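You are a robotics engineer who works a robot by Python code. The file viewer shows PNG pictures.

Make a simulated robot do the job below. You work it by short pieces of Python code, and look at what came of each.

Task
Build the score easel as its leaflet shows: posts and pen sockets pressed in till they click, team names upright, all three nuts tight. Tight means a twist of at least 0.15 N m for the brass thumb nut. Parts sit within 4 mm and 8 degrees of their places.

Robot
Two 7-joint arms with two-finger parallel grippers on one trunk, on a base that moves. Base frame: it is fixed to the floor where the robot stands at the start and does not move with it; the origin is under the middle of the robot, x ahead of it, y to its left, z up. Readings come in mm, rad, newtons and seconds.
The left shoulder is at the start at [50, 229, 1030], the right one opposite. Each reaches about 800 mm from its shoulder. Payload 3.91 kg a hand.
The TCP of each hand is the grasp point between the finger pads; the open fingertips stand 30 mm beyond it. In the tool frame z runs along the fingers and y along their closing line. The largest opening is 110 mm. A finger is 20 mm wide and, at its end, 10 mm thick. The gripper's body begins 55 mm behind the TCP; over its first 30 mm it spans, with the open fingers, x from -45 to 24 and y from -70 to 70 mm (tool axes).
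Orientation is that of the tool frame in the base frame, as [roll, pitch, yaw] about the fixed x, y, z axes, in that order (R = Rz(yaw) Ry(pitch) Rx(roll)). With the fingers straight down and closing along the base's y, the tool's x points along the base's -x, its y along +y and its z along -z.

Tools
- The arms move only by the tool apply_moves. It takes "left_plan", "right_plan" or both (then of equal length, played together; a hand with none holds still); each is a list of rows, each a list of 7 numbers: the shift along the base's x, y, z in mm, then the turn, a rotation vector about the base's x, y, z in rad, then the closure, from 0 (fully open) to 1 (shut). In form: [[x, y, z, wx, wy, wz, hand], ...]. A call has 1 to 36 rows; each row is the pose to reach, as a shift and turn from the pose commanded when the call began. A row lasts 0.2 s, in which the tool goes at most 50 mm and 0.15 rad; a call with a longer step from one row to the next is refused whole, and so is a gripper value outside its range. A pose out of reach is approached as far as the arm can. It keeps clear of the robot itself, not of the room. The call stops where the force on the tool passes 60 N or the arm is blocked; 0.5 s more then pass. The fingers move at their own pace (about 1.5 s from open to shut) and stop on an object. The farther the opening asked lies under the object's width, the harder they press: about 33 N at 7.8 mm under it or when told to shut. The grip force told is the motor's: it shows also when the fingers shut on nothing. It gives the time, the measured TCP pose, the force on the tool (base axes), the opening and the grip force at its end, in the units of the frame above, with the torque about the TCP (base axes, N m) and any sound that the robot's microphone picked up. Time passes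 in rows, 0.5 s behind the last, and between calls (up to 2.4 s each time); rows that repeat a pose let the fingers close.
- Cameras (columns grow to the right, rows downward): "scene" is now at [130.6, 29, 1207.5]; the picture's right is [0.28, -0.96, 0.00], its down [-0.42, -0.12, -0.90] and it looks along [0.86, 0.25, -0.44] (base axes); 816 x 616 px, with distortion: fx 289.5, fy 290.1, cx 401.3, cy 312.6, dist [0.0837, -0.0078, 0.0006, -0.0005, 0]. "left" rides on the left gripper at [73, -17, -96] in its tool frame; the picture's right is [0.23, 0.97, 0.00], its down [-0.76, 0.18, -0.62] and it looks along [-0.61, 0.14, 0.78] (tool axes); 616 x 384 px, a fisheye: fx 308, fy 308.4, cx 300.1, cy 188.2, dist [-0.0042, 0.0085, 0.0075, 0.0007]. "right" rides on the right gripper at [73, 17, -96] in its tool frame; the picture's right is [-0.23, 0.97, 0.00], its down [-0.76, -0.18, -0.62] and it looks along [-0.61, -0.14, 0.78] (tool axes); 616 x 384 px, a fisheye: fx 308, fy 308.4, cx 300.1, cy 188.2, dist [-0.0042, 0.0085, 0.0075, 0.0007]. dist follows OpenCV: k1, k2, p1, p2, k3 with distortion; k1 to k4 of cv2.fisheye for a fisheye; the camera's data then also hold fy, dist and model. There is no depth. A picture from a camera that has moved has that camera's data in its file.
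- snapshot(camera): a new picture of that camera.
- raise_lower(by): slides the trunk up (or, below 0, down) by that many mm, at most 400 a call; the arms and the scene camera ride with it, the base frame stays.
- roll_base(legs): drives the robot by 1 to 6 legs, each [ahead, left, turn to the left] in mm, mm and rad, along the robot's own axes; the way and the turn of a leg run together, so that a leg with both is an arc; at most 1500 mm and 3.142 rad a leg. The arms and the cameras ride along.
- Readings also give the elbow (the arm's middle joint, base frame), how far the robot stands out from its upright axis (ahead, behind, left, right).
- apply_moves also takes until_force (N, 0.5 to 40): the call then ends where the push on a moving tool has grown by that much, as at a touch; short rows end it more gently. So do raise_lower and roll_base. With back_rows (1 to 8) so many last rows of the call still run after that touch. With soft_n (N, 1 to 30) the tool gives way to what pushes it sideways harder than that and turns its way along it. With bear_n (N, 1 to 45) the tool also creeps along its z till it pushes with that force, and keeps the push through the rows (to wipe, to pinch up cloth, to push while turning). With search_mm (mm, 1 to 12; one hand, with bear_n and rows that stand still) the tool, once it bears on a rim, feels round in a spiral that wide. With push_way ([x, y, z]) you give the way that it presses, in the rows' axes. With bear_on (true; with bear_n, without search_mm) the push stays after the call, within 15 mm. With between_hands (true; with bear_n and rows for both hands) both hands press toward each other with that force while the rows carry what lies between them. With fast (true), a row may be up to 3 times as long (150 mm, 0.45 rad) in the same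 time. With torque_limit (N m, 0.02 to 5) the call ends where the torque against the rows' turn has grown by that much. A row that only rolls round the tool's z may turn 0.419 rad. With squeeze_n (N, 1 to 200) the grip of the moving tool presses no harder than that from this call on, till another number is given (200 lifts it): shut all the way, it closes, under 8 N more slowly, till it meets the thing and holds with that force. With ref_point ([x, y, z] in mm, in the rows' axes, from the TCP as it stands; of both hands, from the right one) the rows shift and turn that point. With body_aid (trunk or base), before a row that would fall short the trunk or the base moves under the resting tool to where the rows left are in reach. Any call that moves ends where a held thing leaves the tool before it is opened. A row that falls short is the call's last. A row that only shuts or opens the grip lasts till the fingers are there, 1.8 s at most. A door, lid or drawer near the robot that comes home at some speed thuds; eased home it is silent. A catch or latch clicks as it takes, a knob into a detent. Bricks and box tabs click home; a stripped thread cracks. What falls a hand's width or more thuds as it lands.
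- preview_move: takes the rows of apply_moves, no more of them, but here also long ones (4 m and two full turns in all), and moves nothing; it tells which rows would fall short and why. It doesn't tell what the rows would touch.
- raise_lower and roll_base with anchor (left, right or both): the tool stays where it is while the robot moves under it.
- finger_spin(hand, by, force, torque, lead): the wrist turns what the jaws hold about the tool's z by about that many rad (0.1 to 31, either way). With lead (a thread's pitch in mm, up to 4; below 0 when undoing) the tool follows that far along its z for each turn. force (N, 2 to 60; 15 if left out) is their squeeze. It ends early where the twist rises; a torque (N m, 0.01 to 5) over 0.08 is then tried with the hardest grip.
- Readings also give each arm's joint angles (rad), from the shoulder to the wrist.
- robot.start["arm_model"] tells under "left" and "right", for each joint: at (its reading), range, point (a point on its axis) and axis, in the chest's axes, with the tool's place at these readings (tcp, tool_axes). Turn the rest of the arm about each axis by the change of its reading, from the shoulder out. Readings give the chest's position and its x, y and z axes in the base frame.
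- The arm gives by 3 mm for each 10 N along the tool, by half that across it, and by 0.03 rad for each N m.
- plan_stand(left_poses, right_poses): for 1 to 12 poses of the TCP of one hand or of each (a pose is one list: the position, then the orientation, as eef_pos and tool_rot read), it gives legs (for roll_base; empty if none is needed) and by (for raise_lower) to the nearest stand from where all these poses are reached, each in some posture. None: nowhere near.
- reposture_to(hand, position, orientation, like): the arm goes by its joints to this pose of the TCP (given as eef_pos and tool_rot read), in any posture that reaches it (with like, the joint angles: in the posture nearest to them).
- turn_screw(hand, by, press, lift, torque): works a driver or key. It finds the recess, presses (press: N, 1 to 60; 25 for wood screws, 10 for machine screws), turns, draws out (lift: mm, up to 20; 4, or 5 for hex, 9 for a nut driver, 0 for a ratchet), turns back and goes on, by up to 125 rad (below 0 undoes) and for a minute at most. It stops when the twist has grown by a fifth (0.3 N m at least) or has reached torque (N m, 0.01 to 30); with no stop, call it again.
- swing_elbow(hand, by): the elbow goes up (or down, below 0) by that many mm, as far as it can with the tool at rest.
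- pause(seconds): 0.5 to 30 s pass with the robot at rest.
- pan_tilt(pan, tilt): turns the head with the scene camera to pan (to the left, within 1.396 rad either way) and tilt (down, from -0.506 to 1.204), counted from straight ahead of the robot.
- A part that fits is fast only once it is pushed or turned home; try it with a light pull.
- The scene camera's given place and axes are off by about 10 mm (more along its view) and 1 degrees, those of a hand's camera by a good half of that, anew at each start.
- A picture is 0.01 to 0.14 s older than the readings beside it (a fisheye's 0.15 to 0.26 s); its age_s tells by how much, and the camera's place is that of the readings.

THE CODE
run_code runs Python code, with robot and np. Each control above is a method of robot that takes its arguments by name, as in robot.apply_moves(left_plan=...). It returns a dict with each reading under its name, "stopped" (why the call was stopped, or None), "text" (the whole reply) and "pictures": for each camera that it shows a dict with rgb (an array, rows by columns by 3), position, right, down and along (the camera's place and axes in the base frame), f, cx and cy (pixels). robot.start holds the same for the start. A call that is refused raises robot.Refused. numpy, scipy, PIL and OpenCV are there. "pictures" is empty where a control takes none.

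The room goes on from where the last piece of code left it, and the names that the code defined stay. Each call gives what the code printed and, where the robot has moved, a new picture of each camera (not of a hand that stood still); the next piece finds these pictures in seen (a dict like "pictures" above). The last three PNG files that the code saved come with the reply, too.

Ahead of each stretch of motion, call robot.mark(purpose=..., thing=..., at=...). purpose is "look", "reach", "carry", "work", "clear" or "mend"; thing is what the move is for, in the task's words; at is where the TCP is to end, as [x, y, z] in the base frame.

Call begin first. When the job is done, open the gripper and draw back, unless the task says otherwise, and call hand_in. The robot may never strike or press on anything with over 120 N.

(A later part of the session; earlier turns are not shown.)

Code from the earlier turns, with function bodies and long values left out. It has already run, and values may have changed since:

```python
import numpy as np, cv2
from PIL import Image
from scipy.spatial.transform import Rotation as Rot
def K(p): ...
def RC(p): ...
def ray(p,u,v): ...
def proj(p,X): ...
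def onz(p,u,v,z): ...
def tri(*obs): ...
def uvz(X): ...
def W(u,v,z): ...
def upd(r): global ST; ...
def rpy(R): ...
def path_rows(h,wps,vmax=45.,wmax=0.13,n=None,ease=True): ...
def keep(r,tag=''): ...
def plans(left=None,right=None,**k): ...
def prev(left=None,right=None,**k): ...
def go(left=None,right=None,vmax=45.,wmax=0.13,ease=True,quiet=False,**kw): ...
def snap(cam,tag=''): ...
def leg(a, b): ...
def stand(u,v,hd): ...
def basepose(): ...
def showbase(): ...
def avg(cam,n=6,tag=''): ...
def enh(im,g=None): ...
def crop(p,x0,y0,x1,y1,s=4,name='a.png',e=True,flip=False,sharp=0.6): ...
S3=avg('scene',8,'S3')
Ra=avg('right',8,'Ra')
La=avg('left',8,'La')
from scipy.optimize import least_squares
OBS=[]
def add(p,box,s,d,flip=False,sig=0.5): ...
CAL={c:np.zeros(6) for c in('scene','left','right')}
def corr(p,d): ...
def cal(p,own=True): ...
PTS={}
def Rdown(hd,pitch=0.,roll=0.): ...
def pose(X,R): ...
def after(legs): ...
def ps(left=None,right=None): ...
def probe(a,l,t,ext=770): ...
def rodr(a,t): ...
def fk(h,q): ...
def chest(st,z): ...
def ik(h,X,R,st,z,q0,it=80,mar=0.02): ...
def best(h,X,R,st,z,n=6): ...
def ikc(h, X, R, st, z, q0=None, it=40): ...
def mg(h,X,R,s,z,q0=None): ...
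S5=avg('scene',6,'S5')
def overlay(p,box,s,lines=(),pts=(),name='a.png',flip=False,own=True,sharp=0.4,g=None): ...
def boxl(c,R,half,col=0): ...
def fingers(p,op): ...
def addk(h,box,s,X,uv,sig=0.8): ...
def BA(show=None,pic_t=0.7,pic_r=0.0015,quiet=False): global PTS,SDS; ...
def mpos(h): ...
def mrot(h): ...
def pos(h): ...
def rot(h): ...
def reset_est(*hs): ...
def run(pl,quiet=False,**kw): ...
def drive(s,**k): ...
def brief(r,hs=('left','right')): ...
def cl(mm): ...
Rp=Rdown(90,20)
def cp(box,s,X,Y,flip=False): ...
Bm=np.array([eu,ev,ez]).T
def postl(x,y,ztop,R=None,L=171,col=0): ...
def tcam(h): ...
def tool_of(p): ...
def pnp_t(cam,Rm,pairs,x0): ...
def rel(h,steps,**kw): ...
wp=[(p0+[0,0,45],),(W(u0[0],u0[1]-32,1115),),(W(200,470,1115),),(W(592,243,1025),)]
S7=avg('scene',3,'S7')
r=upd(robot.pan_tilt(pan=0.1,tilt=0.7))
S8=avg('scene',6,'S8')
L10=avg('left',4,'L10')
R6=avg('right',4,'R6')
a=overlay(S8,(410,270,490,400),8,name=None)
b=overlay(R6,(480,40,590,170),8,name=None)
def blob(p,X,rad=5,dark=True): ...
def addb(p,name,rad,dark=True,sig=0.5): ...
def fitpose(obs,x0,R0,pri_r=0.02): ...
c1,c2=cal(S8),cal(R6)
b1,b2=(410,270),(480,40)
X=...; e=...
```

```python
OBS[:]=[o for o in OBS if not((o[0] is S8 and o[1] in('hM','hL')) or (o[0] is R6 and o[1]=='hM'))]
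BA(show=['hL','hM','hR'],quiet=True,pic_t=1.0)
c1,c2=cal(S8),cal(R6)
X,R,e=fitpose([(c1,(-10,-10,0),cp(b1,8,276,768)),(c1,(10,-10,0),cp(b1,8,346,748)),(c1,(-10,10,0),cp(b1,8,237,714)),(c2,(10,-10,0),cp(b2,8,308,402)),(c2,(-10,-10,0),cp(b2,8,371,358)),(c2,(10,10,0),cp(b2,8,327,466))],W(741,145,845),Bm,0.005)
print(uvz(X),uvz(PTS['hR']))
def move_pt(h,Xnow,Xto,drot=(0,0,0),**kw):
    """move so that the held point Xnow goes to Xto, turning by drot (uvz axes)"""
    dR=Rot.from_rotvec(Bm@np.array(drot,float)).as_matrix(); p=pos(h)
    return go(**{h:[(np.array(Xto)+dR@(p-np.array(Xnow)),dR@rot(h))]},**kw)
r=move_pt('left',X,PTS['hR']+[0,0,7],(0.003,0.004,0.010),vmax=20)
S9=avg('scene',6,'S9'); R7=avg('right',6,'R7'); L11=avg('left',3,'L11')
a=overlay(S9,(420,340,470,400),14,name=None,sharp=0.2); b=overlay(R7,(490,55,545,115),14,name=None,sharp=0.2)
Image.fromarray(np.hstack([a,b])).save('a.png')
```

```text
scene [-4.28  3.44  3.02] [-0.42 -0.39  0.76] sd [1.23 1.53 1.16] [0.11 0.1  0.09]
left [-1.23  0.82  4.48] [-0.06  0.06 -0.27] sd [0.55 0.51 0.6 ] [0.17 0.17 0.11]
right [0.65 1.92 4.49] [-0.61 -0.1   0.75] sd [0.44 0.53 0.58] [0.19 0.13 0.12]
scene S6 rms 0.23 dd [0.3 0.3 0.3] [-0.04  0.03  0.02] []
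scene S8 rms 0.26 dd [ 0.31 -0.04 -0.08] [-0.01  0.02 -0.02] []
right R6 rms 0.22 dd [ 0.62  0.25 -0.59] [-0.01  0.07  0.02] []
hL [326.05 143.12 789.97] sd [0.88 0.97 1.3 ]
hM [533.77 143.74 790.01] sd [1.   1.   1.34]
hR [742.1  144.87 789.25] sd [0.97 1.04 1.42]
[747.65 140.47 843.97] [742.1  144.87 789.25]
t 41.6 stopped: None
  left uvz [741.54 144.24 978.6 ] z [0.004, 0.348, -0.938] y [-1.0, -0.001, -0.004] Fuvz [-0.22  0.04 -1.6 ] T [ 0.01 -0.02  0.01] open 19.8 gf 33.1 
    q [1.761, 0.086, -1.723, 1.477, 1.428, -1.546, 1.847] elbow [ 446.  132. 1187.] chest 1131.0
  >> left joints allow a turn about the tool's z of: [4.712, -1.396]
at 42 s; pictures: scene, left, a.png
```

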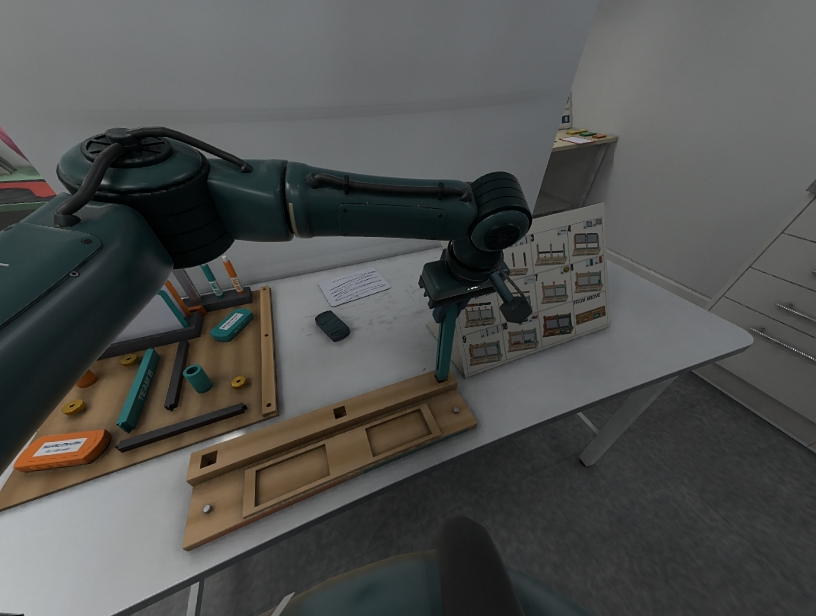

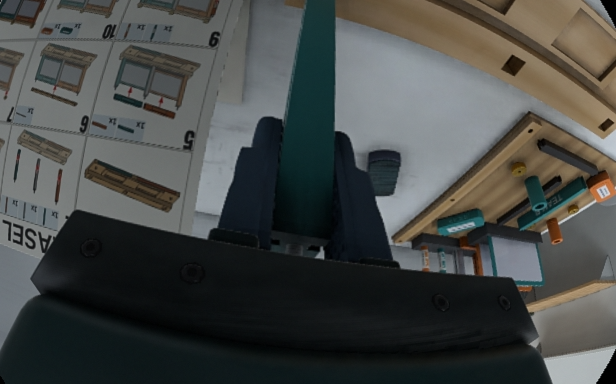

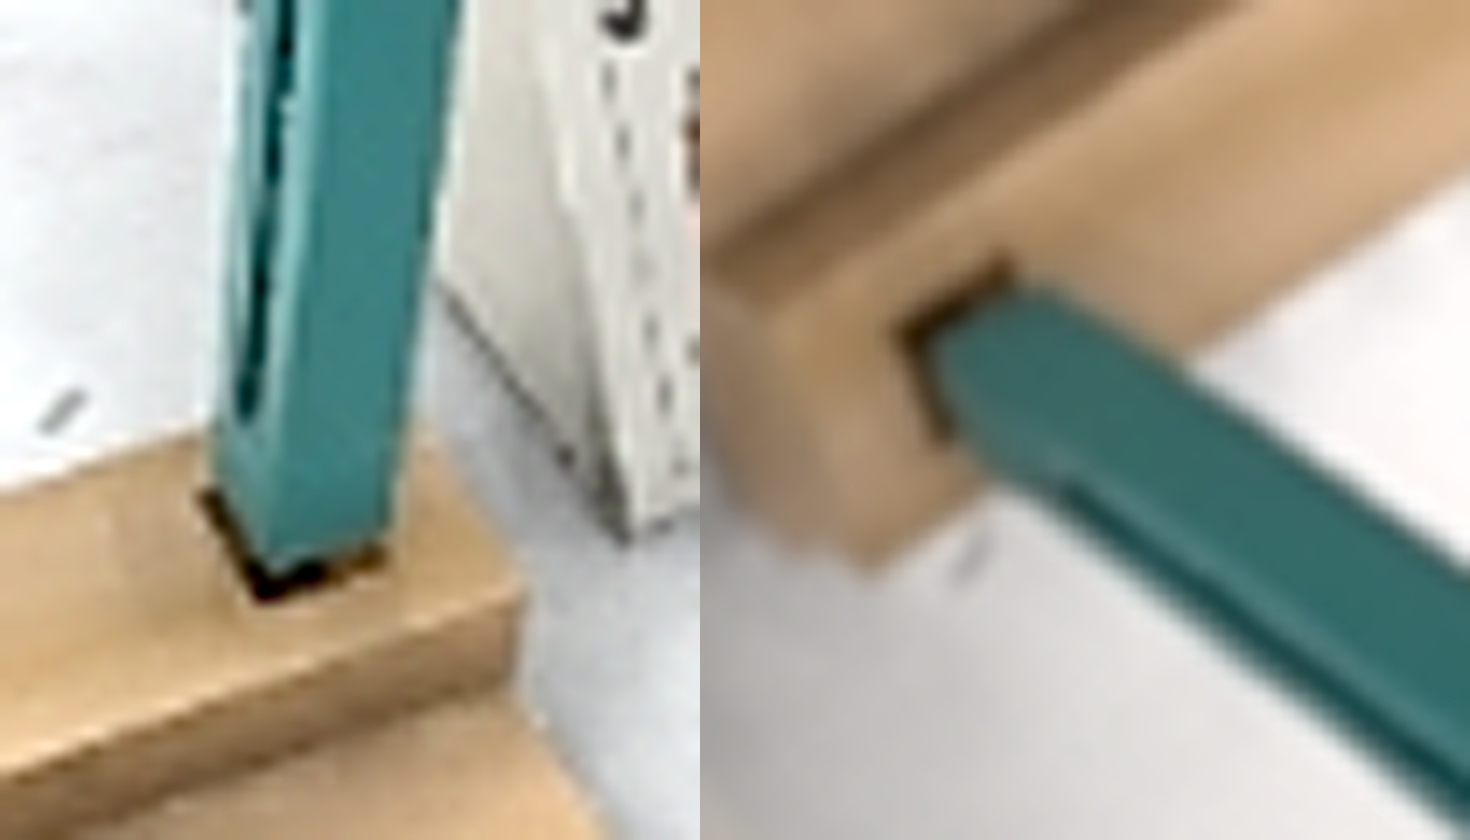

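```python
from scipy.ndimage import map_coordinates, gaussian_filter
def edge_obs(p,c,segs,rng_=2.5,step=1.5,thr=4):
    """segs: list of (A,B) world points. returns list of (seg index, t, uv, normal, strength)"""
    if '_f' not in p: p['_f']=gaussian_filter(p['rgb'].astype(float),(0.5,0.5,0))
    im=p['_f']; out=[]; ss=np.arange(-rng_-0.5,rng_+0.51,0.1)
    for k,(A,B) in enumerate(segs):
        A=np.array(A);B=np.array(B); n=max(2,int(np.linalg.norm(proj(c,A)-proj(c,B))/step))
        for t in (np.arange(n)+0.5)/n:
            X=A+t*(B-A); uv=proj(c,X); d=proj(c,X+0.01*(B-A))-uv; d/=np.linalg.norm(d); nr=np.array([-d[1],d[0]])
            if not(3<uv[0]<im.shape[1]-4 and 3<uv[1]<im.shape[0]-4): continue
            prof=0
            for o in(-0.7,0,0.7):
                Q=uv+o*d+ss[:,None]*nr; prof=prof+np.stack([map_coordinates(im[...,ch],[Q[:,1],Q[:,0]],order=1) for ch in range(3)],1)/3
            g=np.linalg.norm(prof[10:]-prof[:-10],axis=1); s2=ss[5:-5]; i=np.argmax(g*np.exp(-(s2/(1.6*rng_))**2))
            if g[i]<thr or i==0 or i==len(g)-1: continue
            w=np.clip(g-0.7*g[i],0,None)*(np.abs(s2-s2[i])<1.0); s0=(w*s2).sum()/w.sum()
            out.append((k,t,uv+s0*nr,nr,g[i]))
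    return out
def efit(views,model,x0,prior,rngs=(2.5,1.5,1.2),verbose=True,sig=0.4):
    """views: list of (pic,cam); model(x,i)->list of segments for view i; prior: sd per parameter"""
    x=np.array(x0,float); prior=np.array(prior,float)
    for rg in rngs:
        E=[edge_obs(p,c,model(x,i),rg) for i,(p,c) in enumerate(views)]
        def f(y,pr=True):
            out=[]
            for i,((p,c),e) in enumerate(zip(views,E)):
                if not e: continue
                S=np.array(model(y,i)); k=np.array([o[0] for o in e]); t=np.array([o[1] for o in e])[:,None]
                uv=np.atleast_2d(proj(c,S[k,0]*(1-t)+S[k,1]*t)); out.append(((uv-np.array([o[2] for o in e]))*np.array([o[3] for o in e])).sum(1)/sig)
            if pr: out.append((y-x0)/prior)
            return np.concatenate(out)
        s=least_squares(f,x,loss='cauchy',f_scale=1.0,x_scale=prior); x=s.x
    e=f(x,False)*sig; sd=np.sqrt(np.diag(np.linalg.inv(s.jac.T@s.jac)))
    if verbose: print('efit n',[len(q) for q in E],'med|e| %.2f'%np.median(np.abs(e)),'x',np.round(x,3).tolist(),'sd',np.round(sd,3).tolist())
    return x
def same(p,ref):
    for k in('position','right','down','along','dd'):
        if k in ref: p[k]=ref[k]
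    return p
same(S9,S8); same(R7,R6)
def Rx(r): return Bm@Rot.from_rotvec(r).as_matrix()
def foot(x,i):
    R=Rx(x[3:6]); O=W(*x[:3]); h=x[6]; P=lambda a,b,z:O+R@np.array([a*h,b*h,z])
    if i==0: return [(P(-1,1,4),P(-1,1,90)),(P(1,-1,4),P(1,-1,90)),(P(-.8,-1,0),P(.8,-1,0)),(P(-1,-.8,0),P(-1,.8,0))]
    return [(P(1,1,4),P(1,1,110)),(P(-1,-1,4),P(-1,-1,110)),(P(-.8,-1,0),P(.8,-1,0)),(P(1,-.8,0),P(1,.8,0))]
V=[(S9,cal(S9)),(R7,cal(R7))]
x=efit(V,foot,[742.5,144.5,797,0,0,0,10],[3,3,3,.02,.02,.005,.5])
def hole(x,i):
    O=W(*x[:3]); h=x[3]; P=lambda a,b:O+Bm@np.array([a*h,b*h,0]); k=.75
    return [(P(-k,-1),P(k,-1)),(P(-k,1),P(k,1)),(P(-1,-k),P(-1,k)),(P(1,-k),P(1,k))]
xh=efit([(S8,cal(S8)),(R6,cal(R6))],hole,[742,145,789.3,10.5],[3,3,3,1])
a=overlay(S9,(420,320,470,400),12,[list(s) for s in foot(x,0)+hole(xh,0)],name=None,sharp=0.2); b=overlay(R7,(490,55,560,135),12,[list(s) for s in foot(x,1)+hole(xh,0)],name=None,sharp=0.2)
Image.fromarray(np.hstack([a,b])).save('a.png')
```

```text
efit n [45, 64] med|e| 0.13 x [742.227, 144.231, 787.609, 0.009, -0.0, 0.002, 9.422] sd [0.258, 0.411, 0.754, 0.007, 0.004, 0.006, 0.071]
efit n [16, 17] med|e| 0.11 x [742.526, 144.988, 788.776, 10.47] sd [0.245, 0.485, 0.557, 0.196]
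at 42 s; pictures: a.png
```

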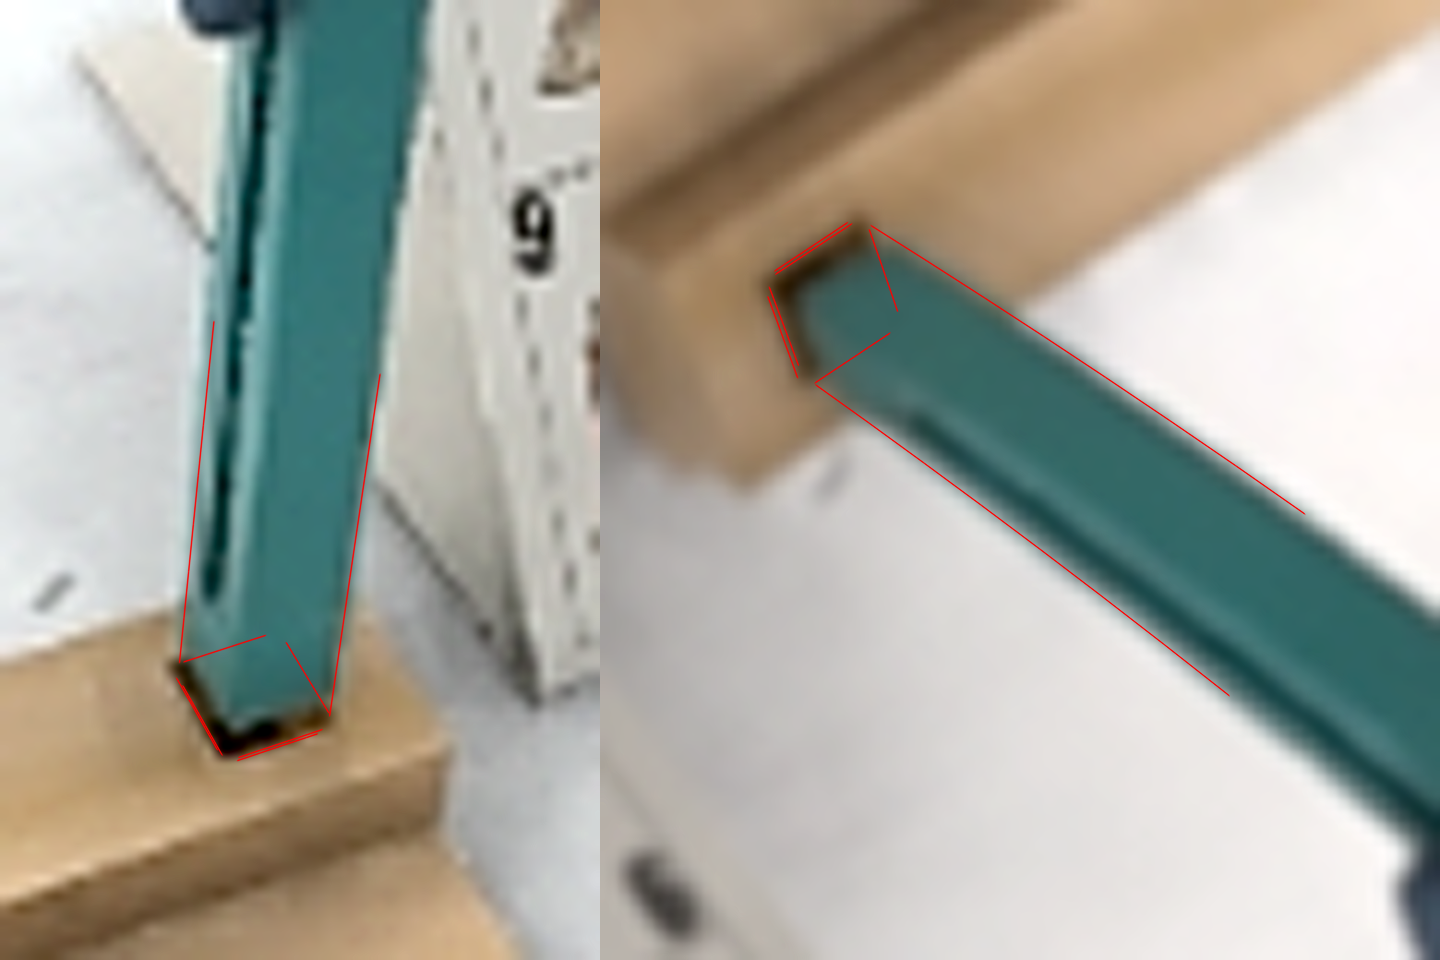

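```python
robot.mark(purpose="work", thing="teal post", at=list(W(742,145,948)))
r=rel('left',[((0.3,0.7,-z),) for z in np.arange(4,37,4)],until_force=7)
```

```text
t 44.0 stopped: stopped in row 9 (left hand): the force on the tool changed by as much as was asked; the commanded pose now lies on the row's line, as far along as the tool got
  left uvz [741.97 145.7  951.6 ] z [-0.001, 0.349, -0.937] y [-1.0, -0.003, 0.001] Fuvz [ 0.72 -1.15 -1.8 ] T [-0.04 -0.11 -0.01] open 19.8 gf 33.1 
    q [1.721, 0.075, -1.768, 1.471, 1.393, -1.501, 1.866] elbow [ 452.  135. 1174.] chest 1131.9
  >> left joints allow a turn about the tool's z of: [4.887, -1.396]
  >> heard: snap
  >> stopped in row 9 (left hand): the force on the tool changed by as much as was asked; the commanded pose now lies on the row's line, as far along as the tool got
at 44 s; pictures: scene, left
```

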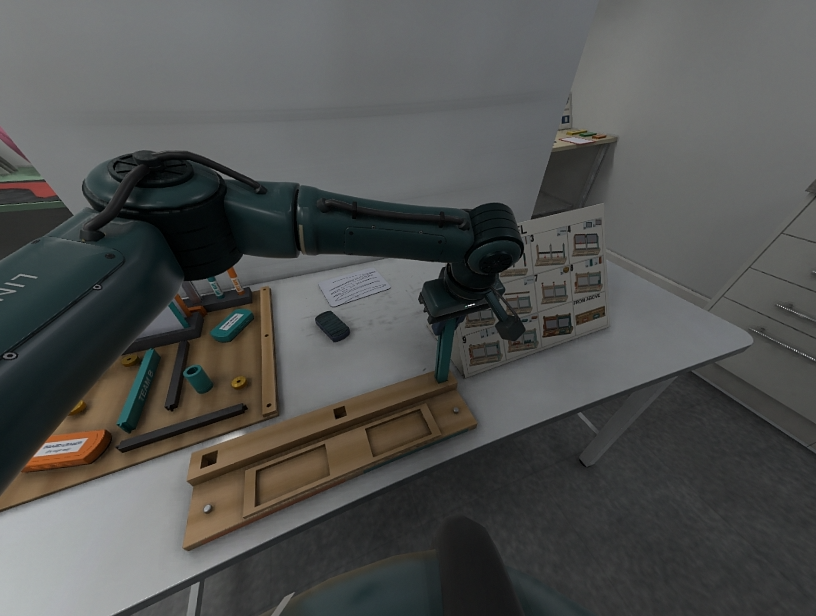

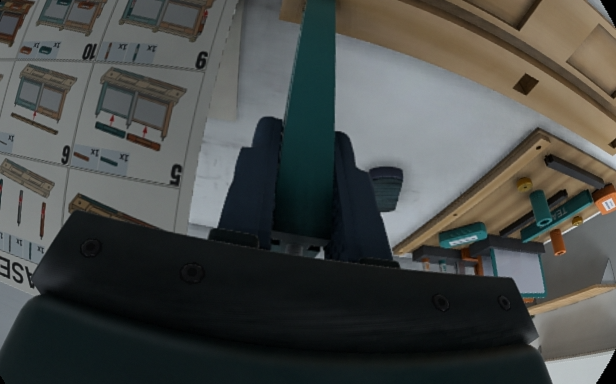

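```python
r=rel('left',[((0,0,-z),) for z in (2,4,6,8)],until_force=14)
z0=mpos('left')[2]
```

```text
t 45.6 stopped: stopped in row 4 (left hand): the force on the tool changed by as much as was asked; the commanded pose now lies on the row's line, as far along as the tool got
  left uvz [742.04 145.82 951.6 ] z [-0.001, 0.349, -0.937] y [-1.0, -0.003, 0.001] Fuvz [-1.15 -2.28 -0.5 ] T [-0.13 -0.05  0.03] open 19.8 gf 33.3 
    q [1.717, 0.075, -1.765, 1.47, 1.391, -1.504, 1.862] elbow [ 448.  134. 1175.] chest 1131.9
  >> left joints allow a turn about the tool's z of: [4.887, -1.396]
  >> stopped in row 4 (left hand): the force on the tool changed by as much as was asked; the commanded pose now lies on the row's line, as far along as the tool got
at 46 s; pictures: scene
```

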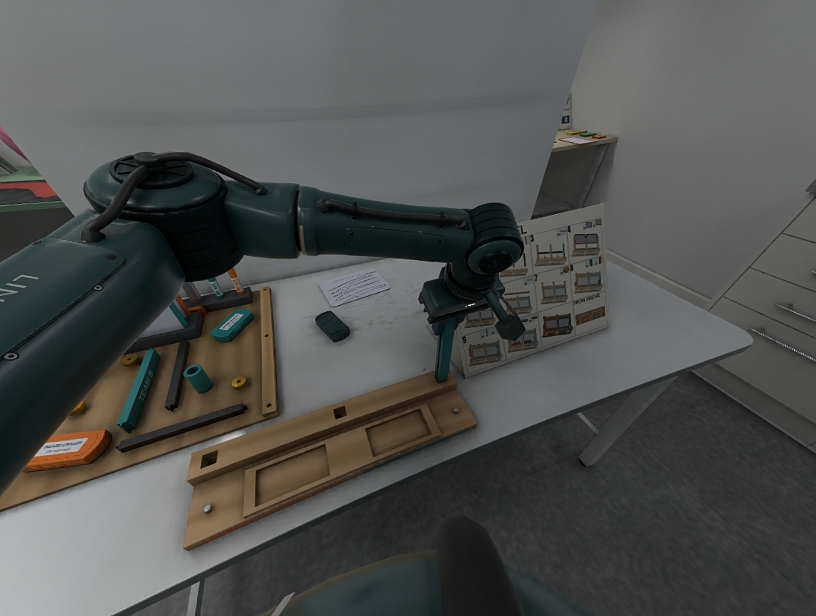

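```python
r=rel('left',[((0,0,z),) for z in (1,2,3)],until_force=3)
```

```text
t 46.7 stopped: stopped in row 3 (left hand): the force on the tool changed by as much as was asked; the commanded pose now lies on the row's line, as far along as the tool got
  left uvz [741.26 146.03 950.1 ] z [-0.002, 0.351, -0.936] y [-1.0, -0.003, 0.001] Fuvz [0.06 0.95 0.1 ] T [-0.06 -0.1   0.04] open 19.8 gf 33.0 
    q [1.716, 0.077, -1.763, 1.47, 1.388, -1.504, 1.864] elbow [ 448.  134. 1175.] chest 1132.1
  >> left joints allow a turn about the tool's z of: [4.887, -1.396]
  >> stopped in row 3 (left hand): the force on the tool changed by as much as was asked; the commanded pose now lies on the row's line, as far along as the tool got
at 47 s; pictures: scene
```

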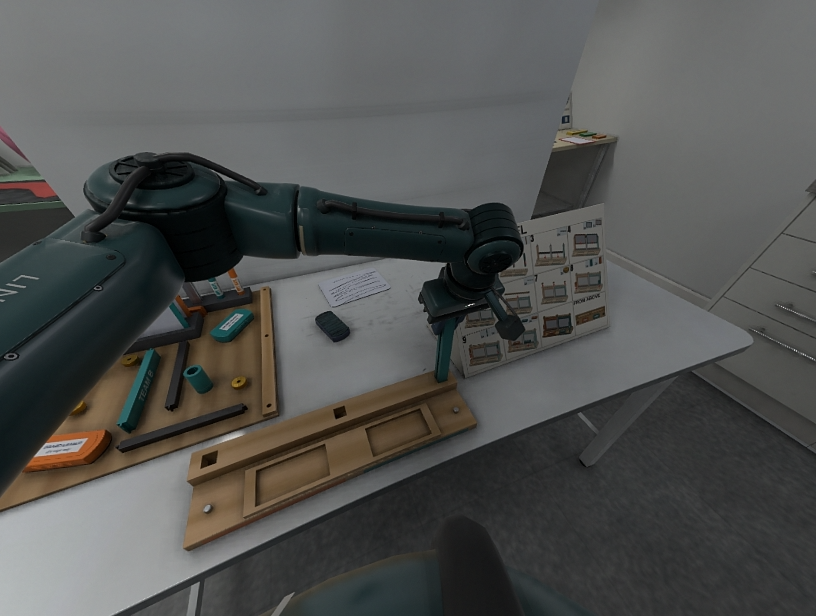

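```python
robot.mark(purpose="clear", thing="teal post", at=list(pos('left')-100*Rp[:,2]))
r=rel('left',[((0,0,0),None,cl(52))],quiet=True); print(r['left_opening'],r['left_ft_force'])
sA=(352,-190,64)
b=basepose(); sh=np.array([*(np.array(b[:2])-stand(*sA)[:2]),0])
Gg=W(245.6,625,937)
r=go(left=[(pos('left')-100*Rp[:,2],Rp),(W(650,200,1065),),(Gg-100*Rp[:,2]+sh,)])
S10=avg('scene',4,'S10'); R8=avg('right',4,'R8')
robot.mark(purpose="reach", thing="grey post", at=list(Gg))
r=drive(sA); brief(r,['left'])
L12=avg('left',4,'L12')
```

```text
51.9 [0.4, -1.1, 0.7]
t 51.2 stopped: None
  left uvz [ 394.45  488.33 1029.1 ] z [0.003, 0.341, -0.94] y [-1.0, -0.0, -0.003] Fuvz [-0.84 -0.33 -0.4 ] T [0.02 0.01 0.02] open 51.9 gf 0.2 
    q [1.738, 0.702, -1.648, 0.78, 1.463, -1.381, 0.541] elbow [ 258.  157. 1170.] chest 1132.2
  >> left joints allow a turn about the tool's z of: [3.491, -2.443]
t 53.4 stopped: None
base (801.0, -427.8, 0.852) uv [ 357.81 -191.72] hd 63.81600414514614 chest [798.4, -427.6, 1132.6] out [687.0, 295.0, 491.0, 585.0]
t 53.4 stopped: None
  left uvz [ 250.23  589.97 1027.6 ] z [0.001, 0.344, -0.939] y [-1.0, -0.001, -0.001] Fuvz [ 0.5 -0.7 -0.9] T [ 0.    0.03 -0.01] open 51.9 gf 0.0 
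    q [1.738, 0.7, -1.649, 0.778, 1.463, -1.379, 0.541] elbow [ 117.  260. 1171.] chest 1132.6
at 53 s; pictures: scene, right, left
```

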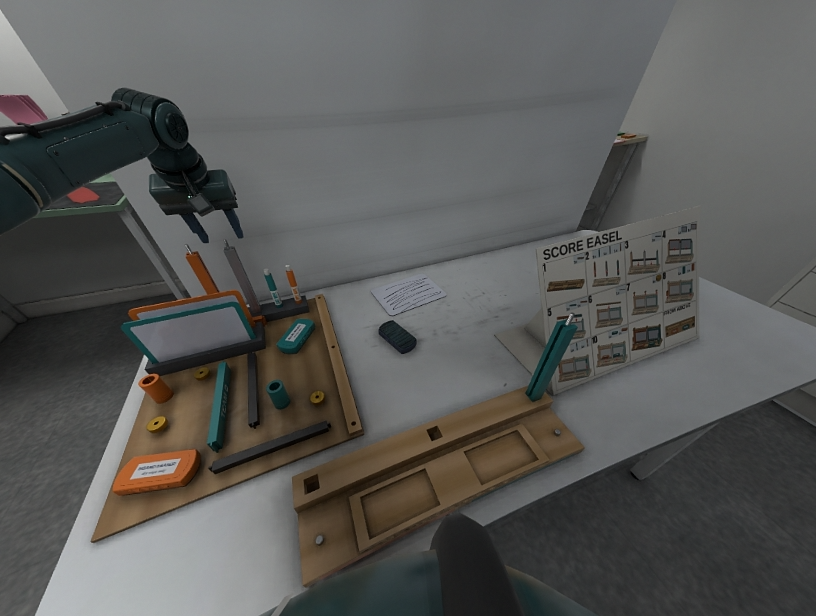

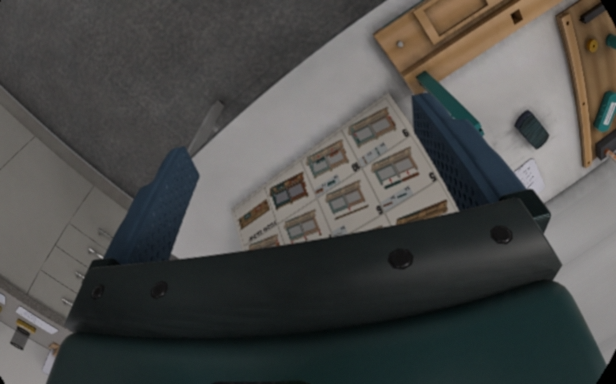

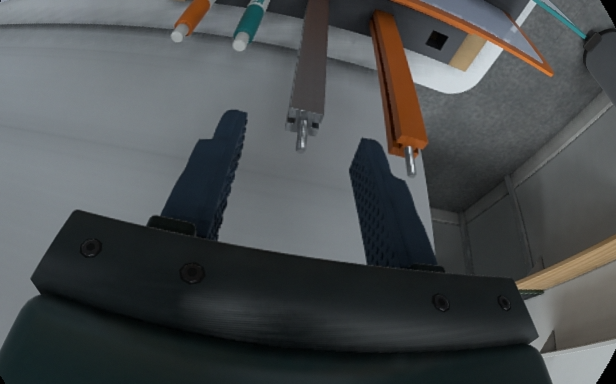

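```python
def sil_box(c,O,R,h,z0,z1):
    """two silhouette edges along local z of a box with half section h=(a,b)"""
    cs=[(-1,-1),(1,-1),(1,1),(-1,1)]; l=R.T@(c['position']-O)
    ang=[np.arctan2(*( (np.array([a*h[0],b*h[1]])-l[:2])@np.array([[l[1],-l[0]],[-l[0],-l[1]]]) )) for a,b in cs]
    return [(O+R@[cs[i][0]*h[0],cs[i][1]*h[1],z0],O+R@[cs[i][0]*h[0],cs[i][1]*h[1],z1]) for i in(int(np.argmin(ang)),int(np.argmax(ang)))]
def fit_post_top(p,u,v,z=961.4,L=120,show='a.png'):
    c=cal(p)
    def m(x,i):
        O=W(*x[:3]); R=Rx([x[3],x[4],0]); P=lambda a,b:O+R@np.array([a,b,0])
        return sil_box(c,O,R,(9.8,9.8),-3,-L)+[(P(-9,10),P(-5,10)),(P(5,10),P(9,10)),(P(-9,-10),P(9,-10))]
    x=efit([(p,c)],m,[u,v,z,0,0],[4,3,0.7,0.01,0.01],rngs=(6,3,1.5))
    uv=proj(c,W(*x[:3])).astype(int); overlay(p,(max(uv[0]-60,0),0,uv[0]+60,uv[1]+50),6,[list(s) for s in m(x,0)],name=show)
    t,R=tool_of(p); print('top rel tcp',x[:3]-uvz(t)); return x[:3]-uvz(t)
d=fit_post_top(L12,245.6,625)
```

```text
efit n [144] med|e| 0.18 x [247.069, 624.765, 962.547, 0.018, 0.01] sd [0.106, 0.461, 0.484, 0.006, 0.002]
top rel tcp [ -3.65  34.7  -65.01]
at 53 s; pictures: a.png
```

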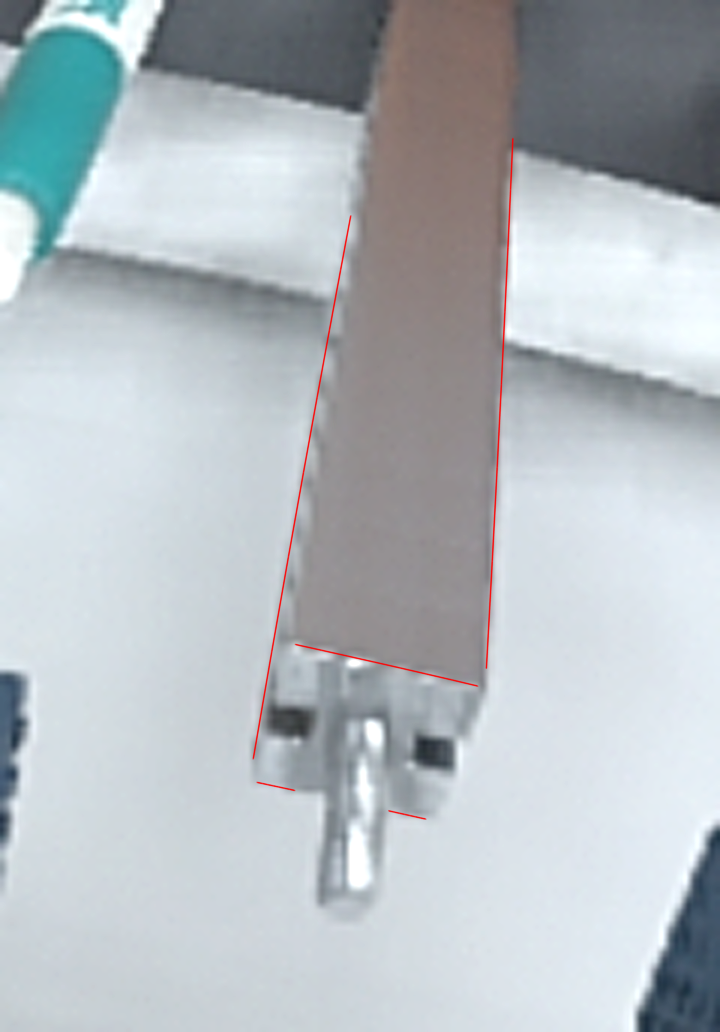

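```python
r=go(left=[(pos('left')+Bm@(d+[-0.3,0,-23.5]),Rp)],vmax=35)
L13=avg('left',3,'L13')
def fit_post_near(p,u,v,z=961.4,show='a.png'):
    c=cal(p)
    def m(x,i):
        O=W(*x[:3]); R=Rx([x[3],x[4],0]); P=lambda a,b:O+R@np.array([a,b,0])
        return sil_box(c,O,R,(9.9,9.9),-3,-120)+[(P(-9,-10),P(9,-10))]
    x=efit([(p,c)],m,[u,v,z,0,0],[4,2,1.5,0.005,0.01],rngs=(10,4,1.5))
    overlay(p,(220,0,400,270),3,[list(s) for s in m(x,0)],name=show)
    t,R=tool_of(p); print('top rel tcp',x[:3]-uvz(t)); return x[:3]-uvz(t)
d=fit_post_near(L13,246,625)
```

```text
t 54.5 stopped: None
  left uvz [245.33 626.03 942.2 ] z [0.004, 0.344, -0.939] y [-1.0, -0.001, -0.004] Fuvz [-0.05  0.19 -0.1 ] T [-0.01 -0.01 -0.01] open 51.9 gf 0.1 
    q [1.552, 0.45, -1.571, 0.229, 1.494, -1.21, 0.253] elbow [ 196.  264. 1130.] chest 1132.6
  >> left joints allow a turn about the tool's z of: [3.142, -2.793]
efit n [266] med|e| 0.12 x [243.883, 627.524, 961.713, 0.005, 0.0] sd [0.055, 0.244, 0.168, 0.004, 0.001]
top rel tcp [-1.4   0.81 18.78]
at 55 s; pictures: scene, left, a.png
```

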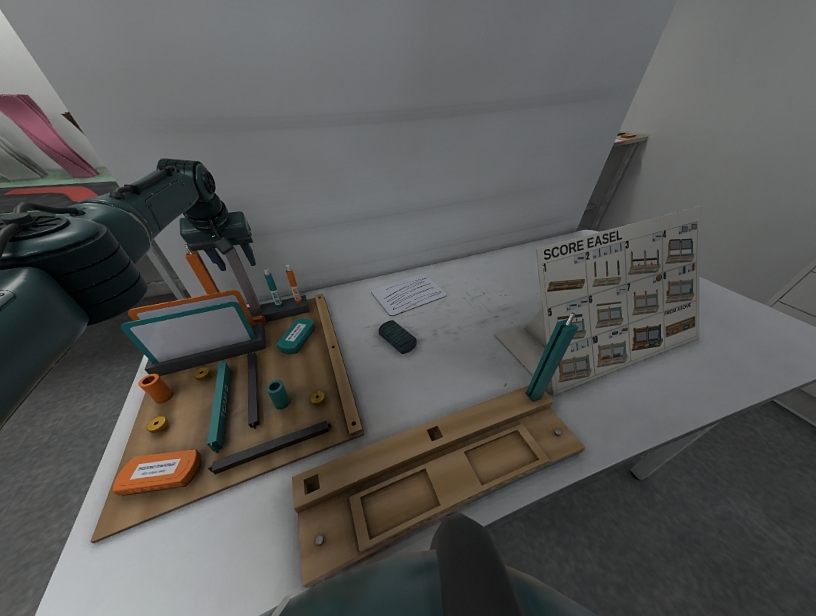

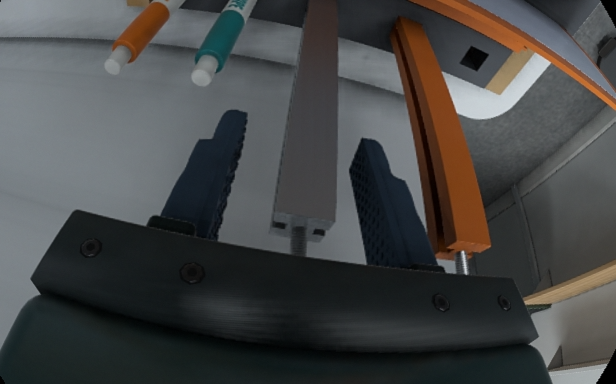

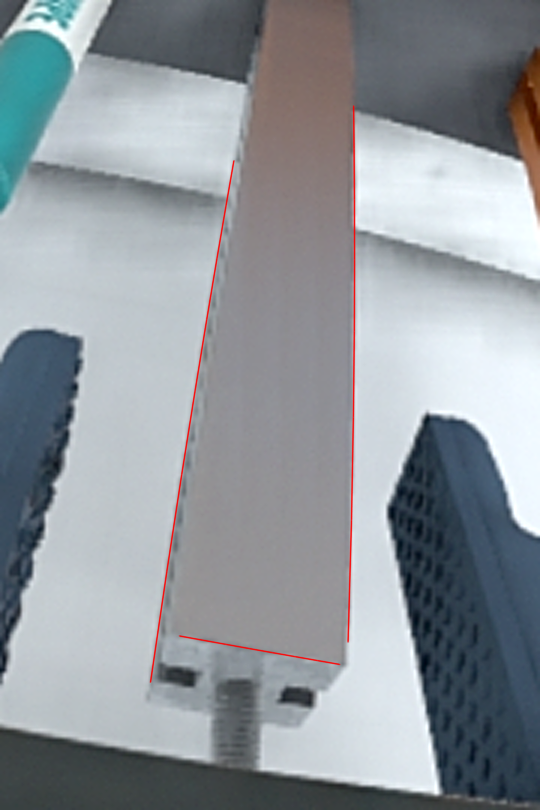

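```python
S11=avg('scene',5,'S11'); R9=avg('right',5,'R9')
dd=(-1.2,0,-3)
r=rel('left',[(dd,),(dd,None,1.0)])
robot.mark(purpose="carry", thing="grey post", at=list(W(533.8,143.7,951)))
p0=pos('left')
r=go(left=[(p0+[0,0,42],)],vmax=16)
assert abs(r['left_ft_force'][2])<5
Rq=Rot.from_rotvec(Bm@[0,0,0.004]).as_matrix()@Rp
wp=[(W(255,612,1020),),(W(295,570,1025),),(W(520,170,1025),Rq),(W(533.8,143.7,982),Rq)]
r=go(left=wp)
S12=avg('scene',6,'S12'); R10=avg('right',6,'R10'); L14=avg('left',3,'L14')
```

```text
t 56.0 stopped: None
  left uvz [244.61 624.49 937.9 ] z [0.001, 0.345, -0.939] y [-1.0, -0.001, -0.001] Fuvz [0.43 0.32 0.3 ] T [-0.03  0.01 -0.01] open 20.0 gf 33.6 
    q [1.545, 0.473, -1.576, 0.278, 1.485, -1.206, 0.281] elbow [ 186.  268. 1126.] chest 1132.6
  >> left joints allow a turn about the tool's z of: [3.316, -2.793]
t 57.1 stopped: None
  left uvz [244.65 624.71 982.1 ] z [0.001, 0.345, -0.939] y [-1.0, -0.001, -0.001] Fuvz [-0.34  0.12 -1.3 ] T [ 0.02  0.01 -0.05] open 20.0 gf 33.3 
    q [1.616, 0.419, -1.566, 0.168, 1.482, -1.272, 0.215] elbow [ 200.  266. 1146.] chest 1132.7
  >> left joints allow a turn about the tool's z of: [3.142, -2.793]
t 60.4 stopped: None
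  left uvz [533.2 140.9 978.8] z [-0.002, 0.34, -0.94] y [-1.0, -0.002, 0.001] Fuvz [-0.06 -0.53 -0.9 ] T [ 0.01 -0.02  0.  ] open 20.0 gf 32.5 
    q [1.772, 0.147, -1.667, 1.918, 1.459, -1.655, 2.218] elbow [ 285.  239. 1191.] chest 1130.9
  >> left joints allow a turn about the tool's z of: [5.236, -0.873]
at 60 s; pictures: scene, left
```

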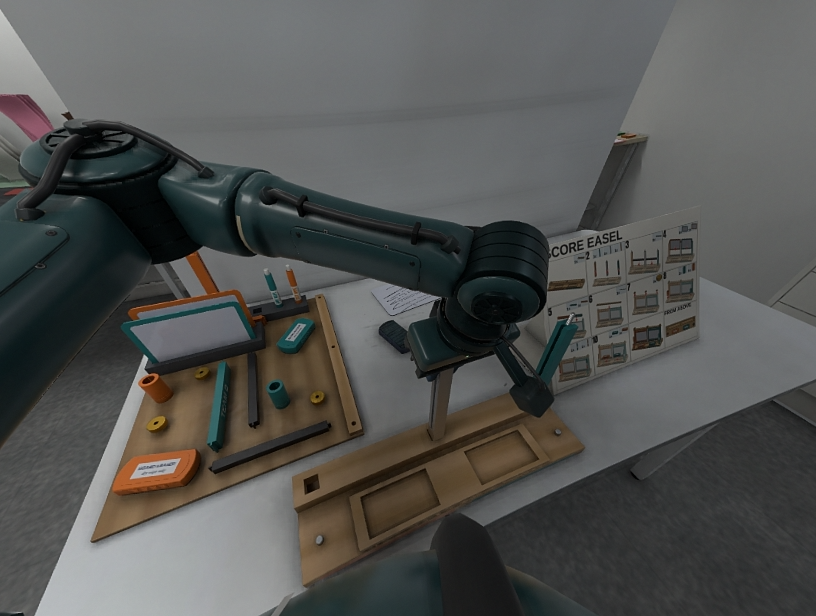

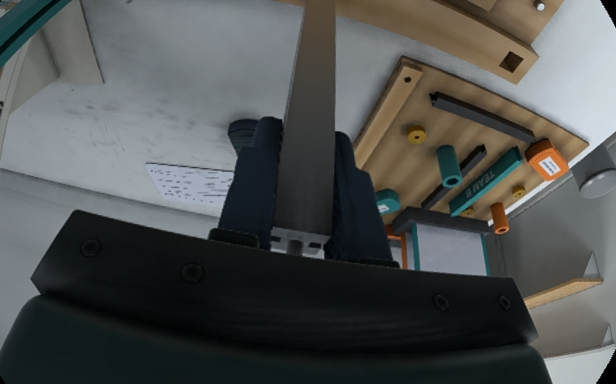

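```python
def rect(P,u0,u1,v0,v1,z,m=2.0,sides='FBLR'):
    d={'F':(P(u0+m,v0,z),P(u1-m,v0,z)),'B':(P(u0+m,v1,z),P(u1-m,v1,z)),'L':(P(u0,v0+m,z),P(u0,v1-m,z)),'R':(P(u1,v0+m,z),P(u1,v1-m,z))}
    return [d[s] for s in sides]
def base_model(x,i=0,holes=(-1,0,1)):
    u,v,z,yaw,hp,hh,L,rf,rb,e0,e1,ev0,ev1,ezz=x
    O=W(u,v,z); R=Rx([0,0,yaw]); P=lambda a,b,c:O+R@np.array([a,b,c])
    S=[]
    for k in holes: S+=rect(P,k*hp-hh,k*hp+hh,-hh,hh,0,2.5)
    S+=rect(P,-L,L,rf,rb,0,3,'FB')
    S+=rect(P,-e1,-e0,ev0,ev1,ezz,3)+rect(P,e0,e1,ev0,ev1,ezz,3)
    return S
xb0=[534,143.9,789.7,0.004,208,10.5,235,-21.5,21.5,35.5,144.5,-92.5,-39.5,-14.3]
VV=[(p,cal(p)) for p in(S3,S5,S8,La,Ra,R6)]
XB=efit(VV,base_model,xb0,[2,2,2,.01,2,1,2,2,2,2,2,2,2,2],rngs=(2,1.3,1.2))
def localize(p,segs,rngs=(3,1.5,1.2),pt=1.0,pr=0.0015,verbose=True):
    d=np.zeros(6); pri=np.r_[[pt]*3,[pr]*3]; S=np.array(segs)
    for rg in rngs:
        e=edge_obs(p,corr(p,CAL[p['cam']]+d),segs,rg); k=np.array([o[0] for o in e]); t=np.array([o[1] for o in e])[:,None]; X=S[k,0]*(1-t)+S[k,1]*t
        uv=np.array([o[2] for o in e]); nr=np.array([o[3] for o in e])
        f=lambda y:np.r_[((proj(corr(p,CAL[p['cam']]+y),X)-uv)*nr).sum(1)/0.5,y/pri*3]
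        s=least_squares(f,d,loss='cauchy',x_scale=pri); d=s.x
    p['dd']=d
    if verbose: print('loc',p['tag'],len(e),'med %.2f'%np.median(np.abs(s.fun[:-6])*0.5),d[:3],np.degrees(d[3:]))
    return cal(p)
for p in(S11,R9): localize(p,base_model(XB))
for p in(S12,R10): localize(p,base_model(XB,holes=(-1,)))
overlay(S12,(280,350,600,580),4,[list(s) for s in base_model(XB)],name='b.png')
overlay(R10,(440,0,600,110),8,[list(s) for s in base_model(XB)],name='c.png')
```

```text
efit n [807, 872, 681, 519, 314, 269] med|e| 0.11 x [533.959, 143.946, 789.563, 0.004, 207.968, 10.656, 235.154, -21.986, 22.036, 35.412, 144.73, -92.478, -39.26, -14.427] sd [0.033, 0.078, 0.08, 0.0, 0.079, 0.044, 2.017, 0.067, 0.07, 0.053, 0.053, 0.087, 0.092, 0.103]
loc S11 685 med 0.06 [0.   0.13 0.21] [-0.01  0.09  0.11]
loc R9 271 med 0.13 [ 0.46 -0.11 -0.25] [ 0.02  0.01 -0.  ]
loc S12 601 med 0.06 [0.02 0.25 0.04] [-0.02  0.07  0.1 ]
loc R10 232 med 0.14 [ 0.3   0.05 -1.67] [0.   0.01 0.  ]
at 60 s; pictures: b.png, c.png
```

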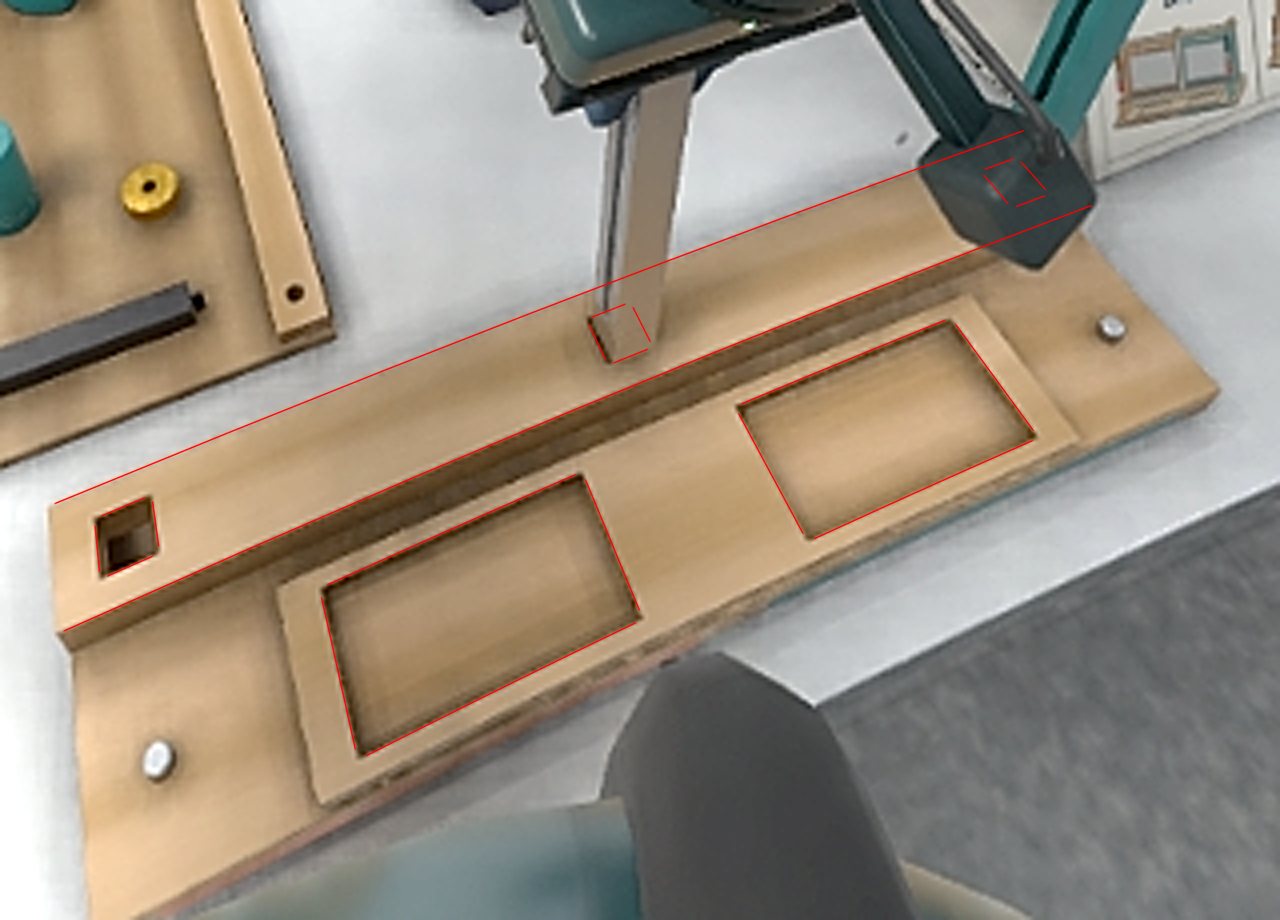

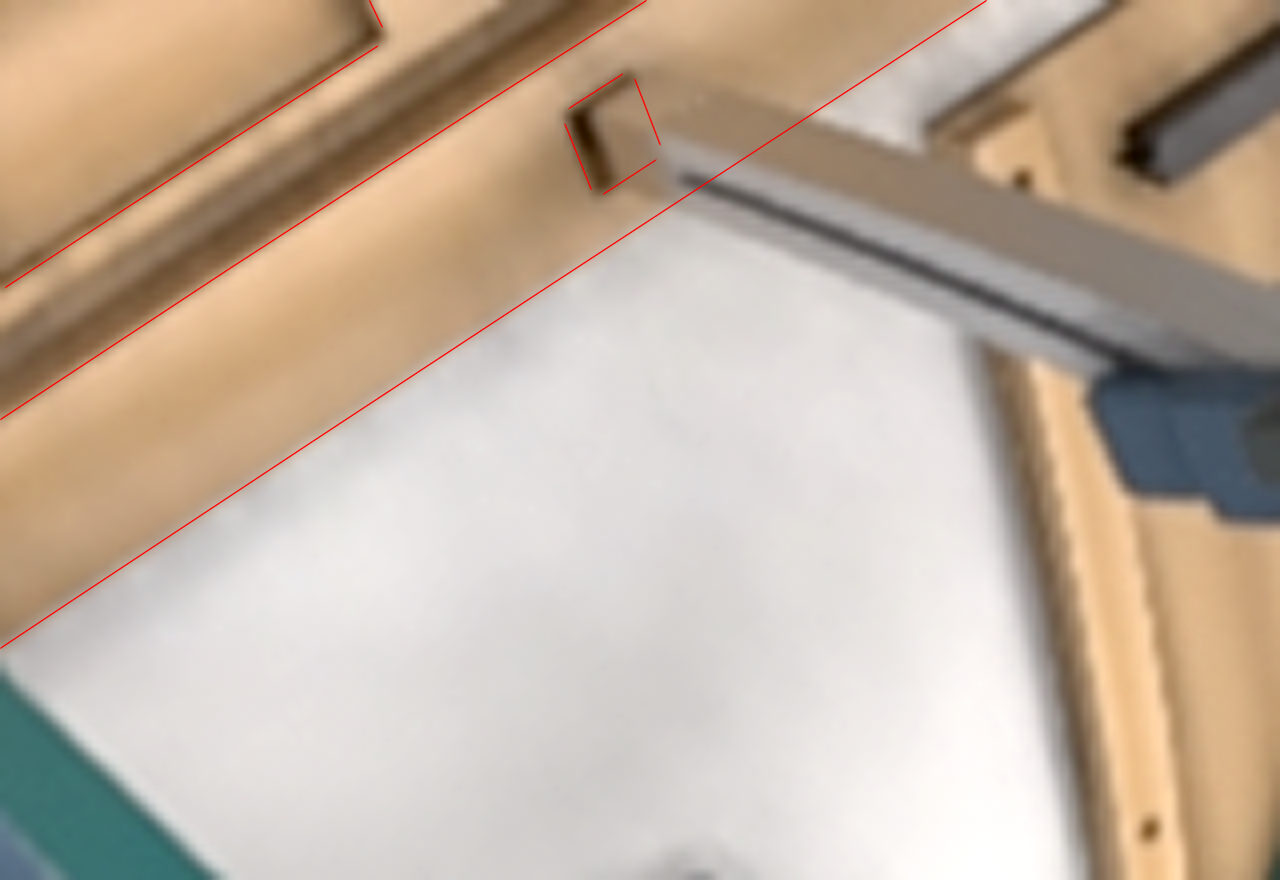

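```python
def BP(a,b=0,c=0): return W(*XB[:3])+Rx([0,0,XB[3]])@np.array([a,b,c],float)
def fit_axis(views,u,v,zr,hh=9.6,show=True,tilt0=(0,0)):
    def m(x,i):
        return sil_box(views[i][1],W(x[0],x[1],795),Rx([x[2],x[3],XB[3]]),(x[4+i],x[4+i]),*zr[i])
    x=efit(views,m,[u,v,*tilt0]+[hh]*len(views),[3,3,.015,.015]+[0.5]*len(views))
    if show:
        ims=[]
        for i,(p,c) in enumerate(views):
            uv=np.clip(proj(c,W(x[0],x[1],850)).astype(int),[55,55],np.array(p['rgb'].shape[1::-1])-55); ims.append(overlay(p,(uv[0]-55,uv[1]-55,uv[0]+55,uv[1]+55),5,[list(s) for s in m(x,i)],name=None))
        Image.fromarray(np.hstack(ims)).save('a.png')
    return x
localize(L14,base_model(XB,holes=(-1,)),pt=1.2)
x=fit_axis([(p,cal(p)) for p in(S12,R10,L14)],533,141,[(8,115),(8,125),(25,120)])
print('hole',uvz(BP(0)),'tcp',uvz(pos('left')),uvz(tool_of(L14)[0]))
```

```text
loc L14 96 med 0.23 [ 0.15 -2.49  6.93] [0.   0.   0.26]
efit n [47, 64, 90] med|e| 0.18 x [533.752, 140.4, -0.006, 0.006, 9.817, 9.679, 8.684] sd [0.133, 0.289, 0.004, 0.002, 0.094, 0.073, 0.032]
hole [533.96 143.95 789.56] tcp [533.2 140.9 978.8] [535.36 142.77 977.  ]
at 60 s; pictures: a.png
```

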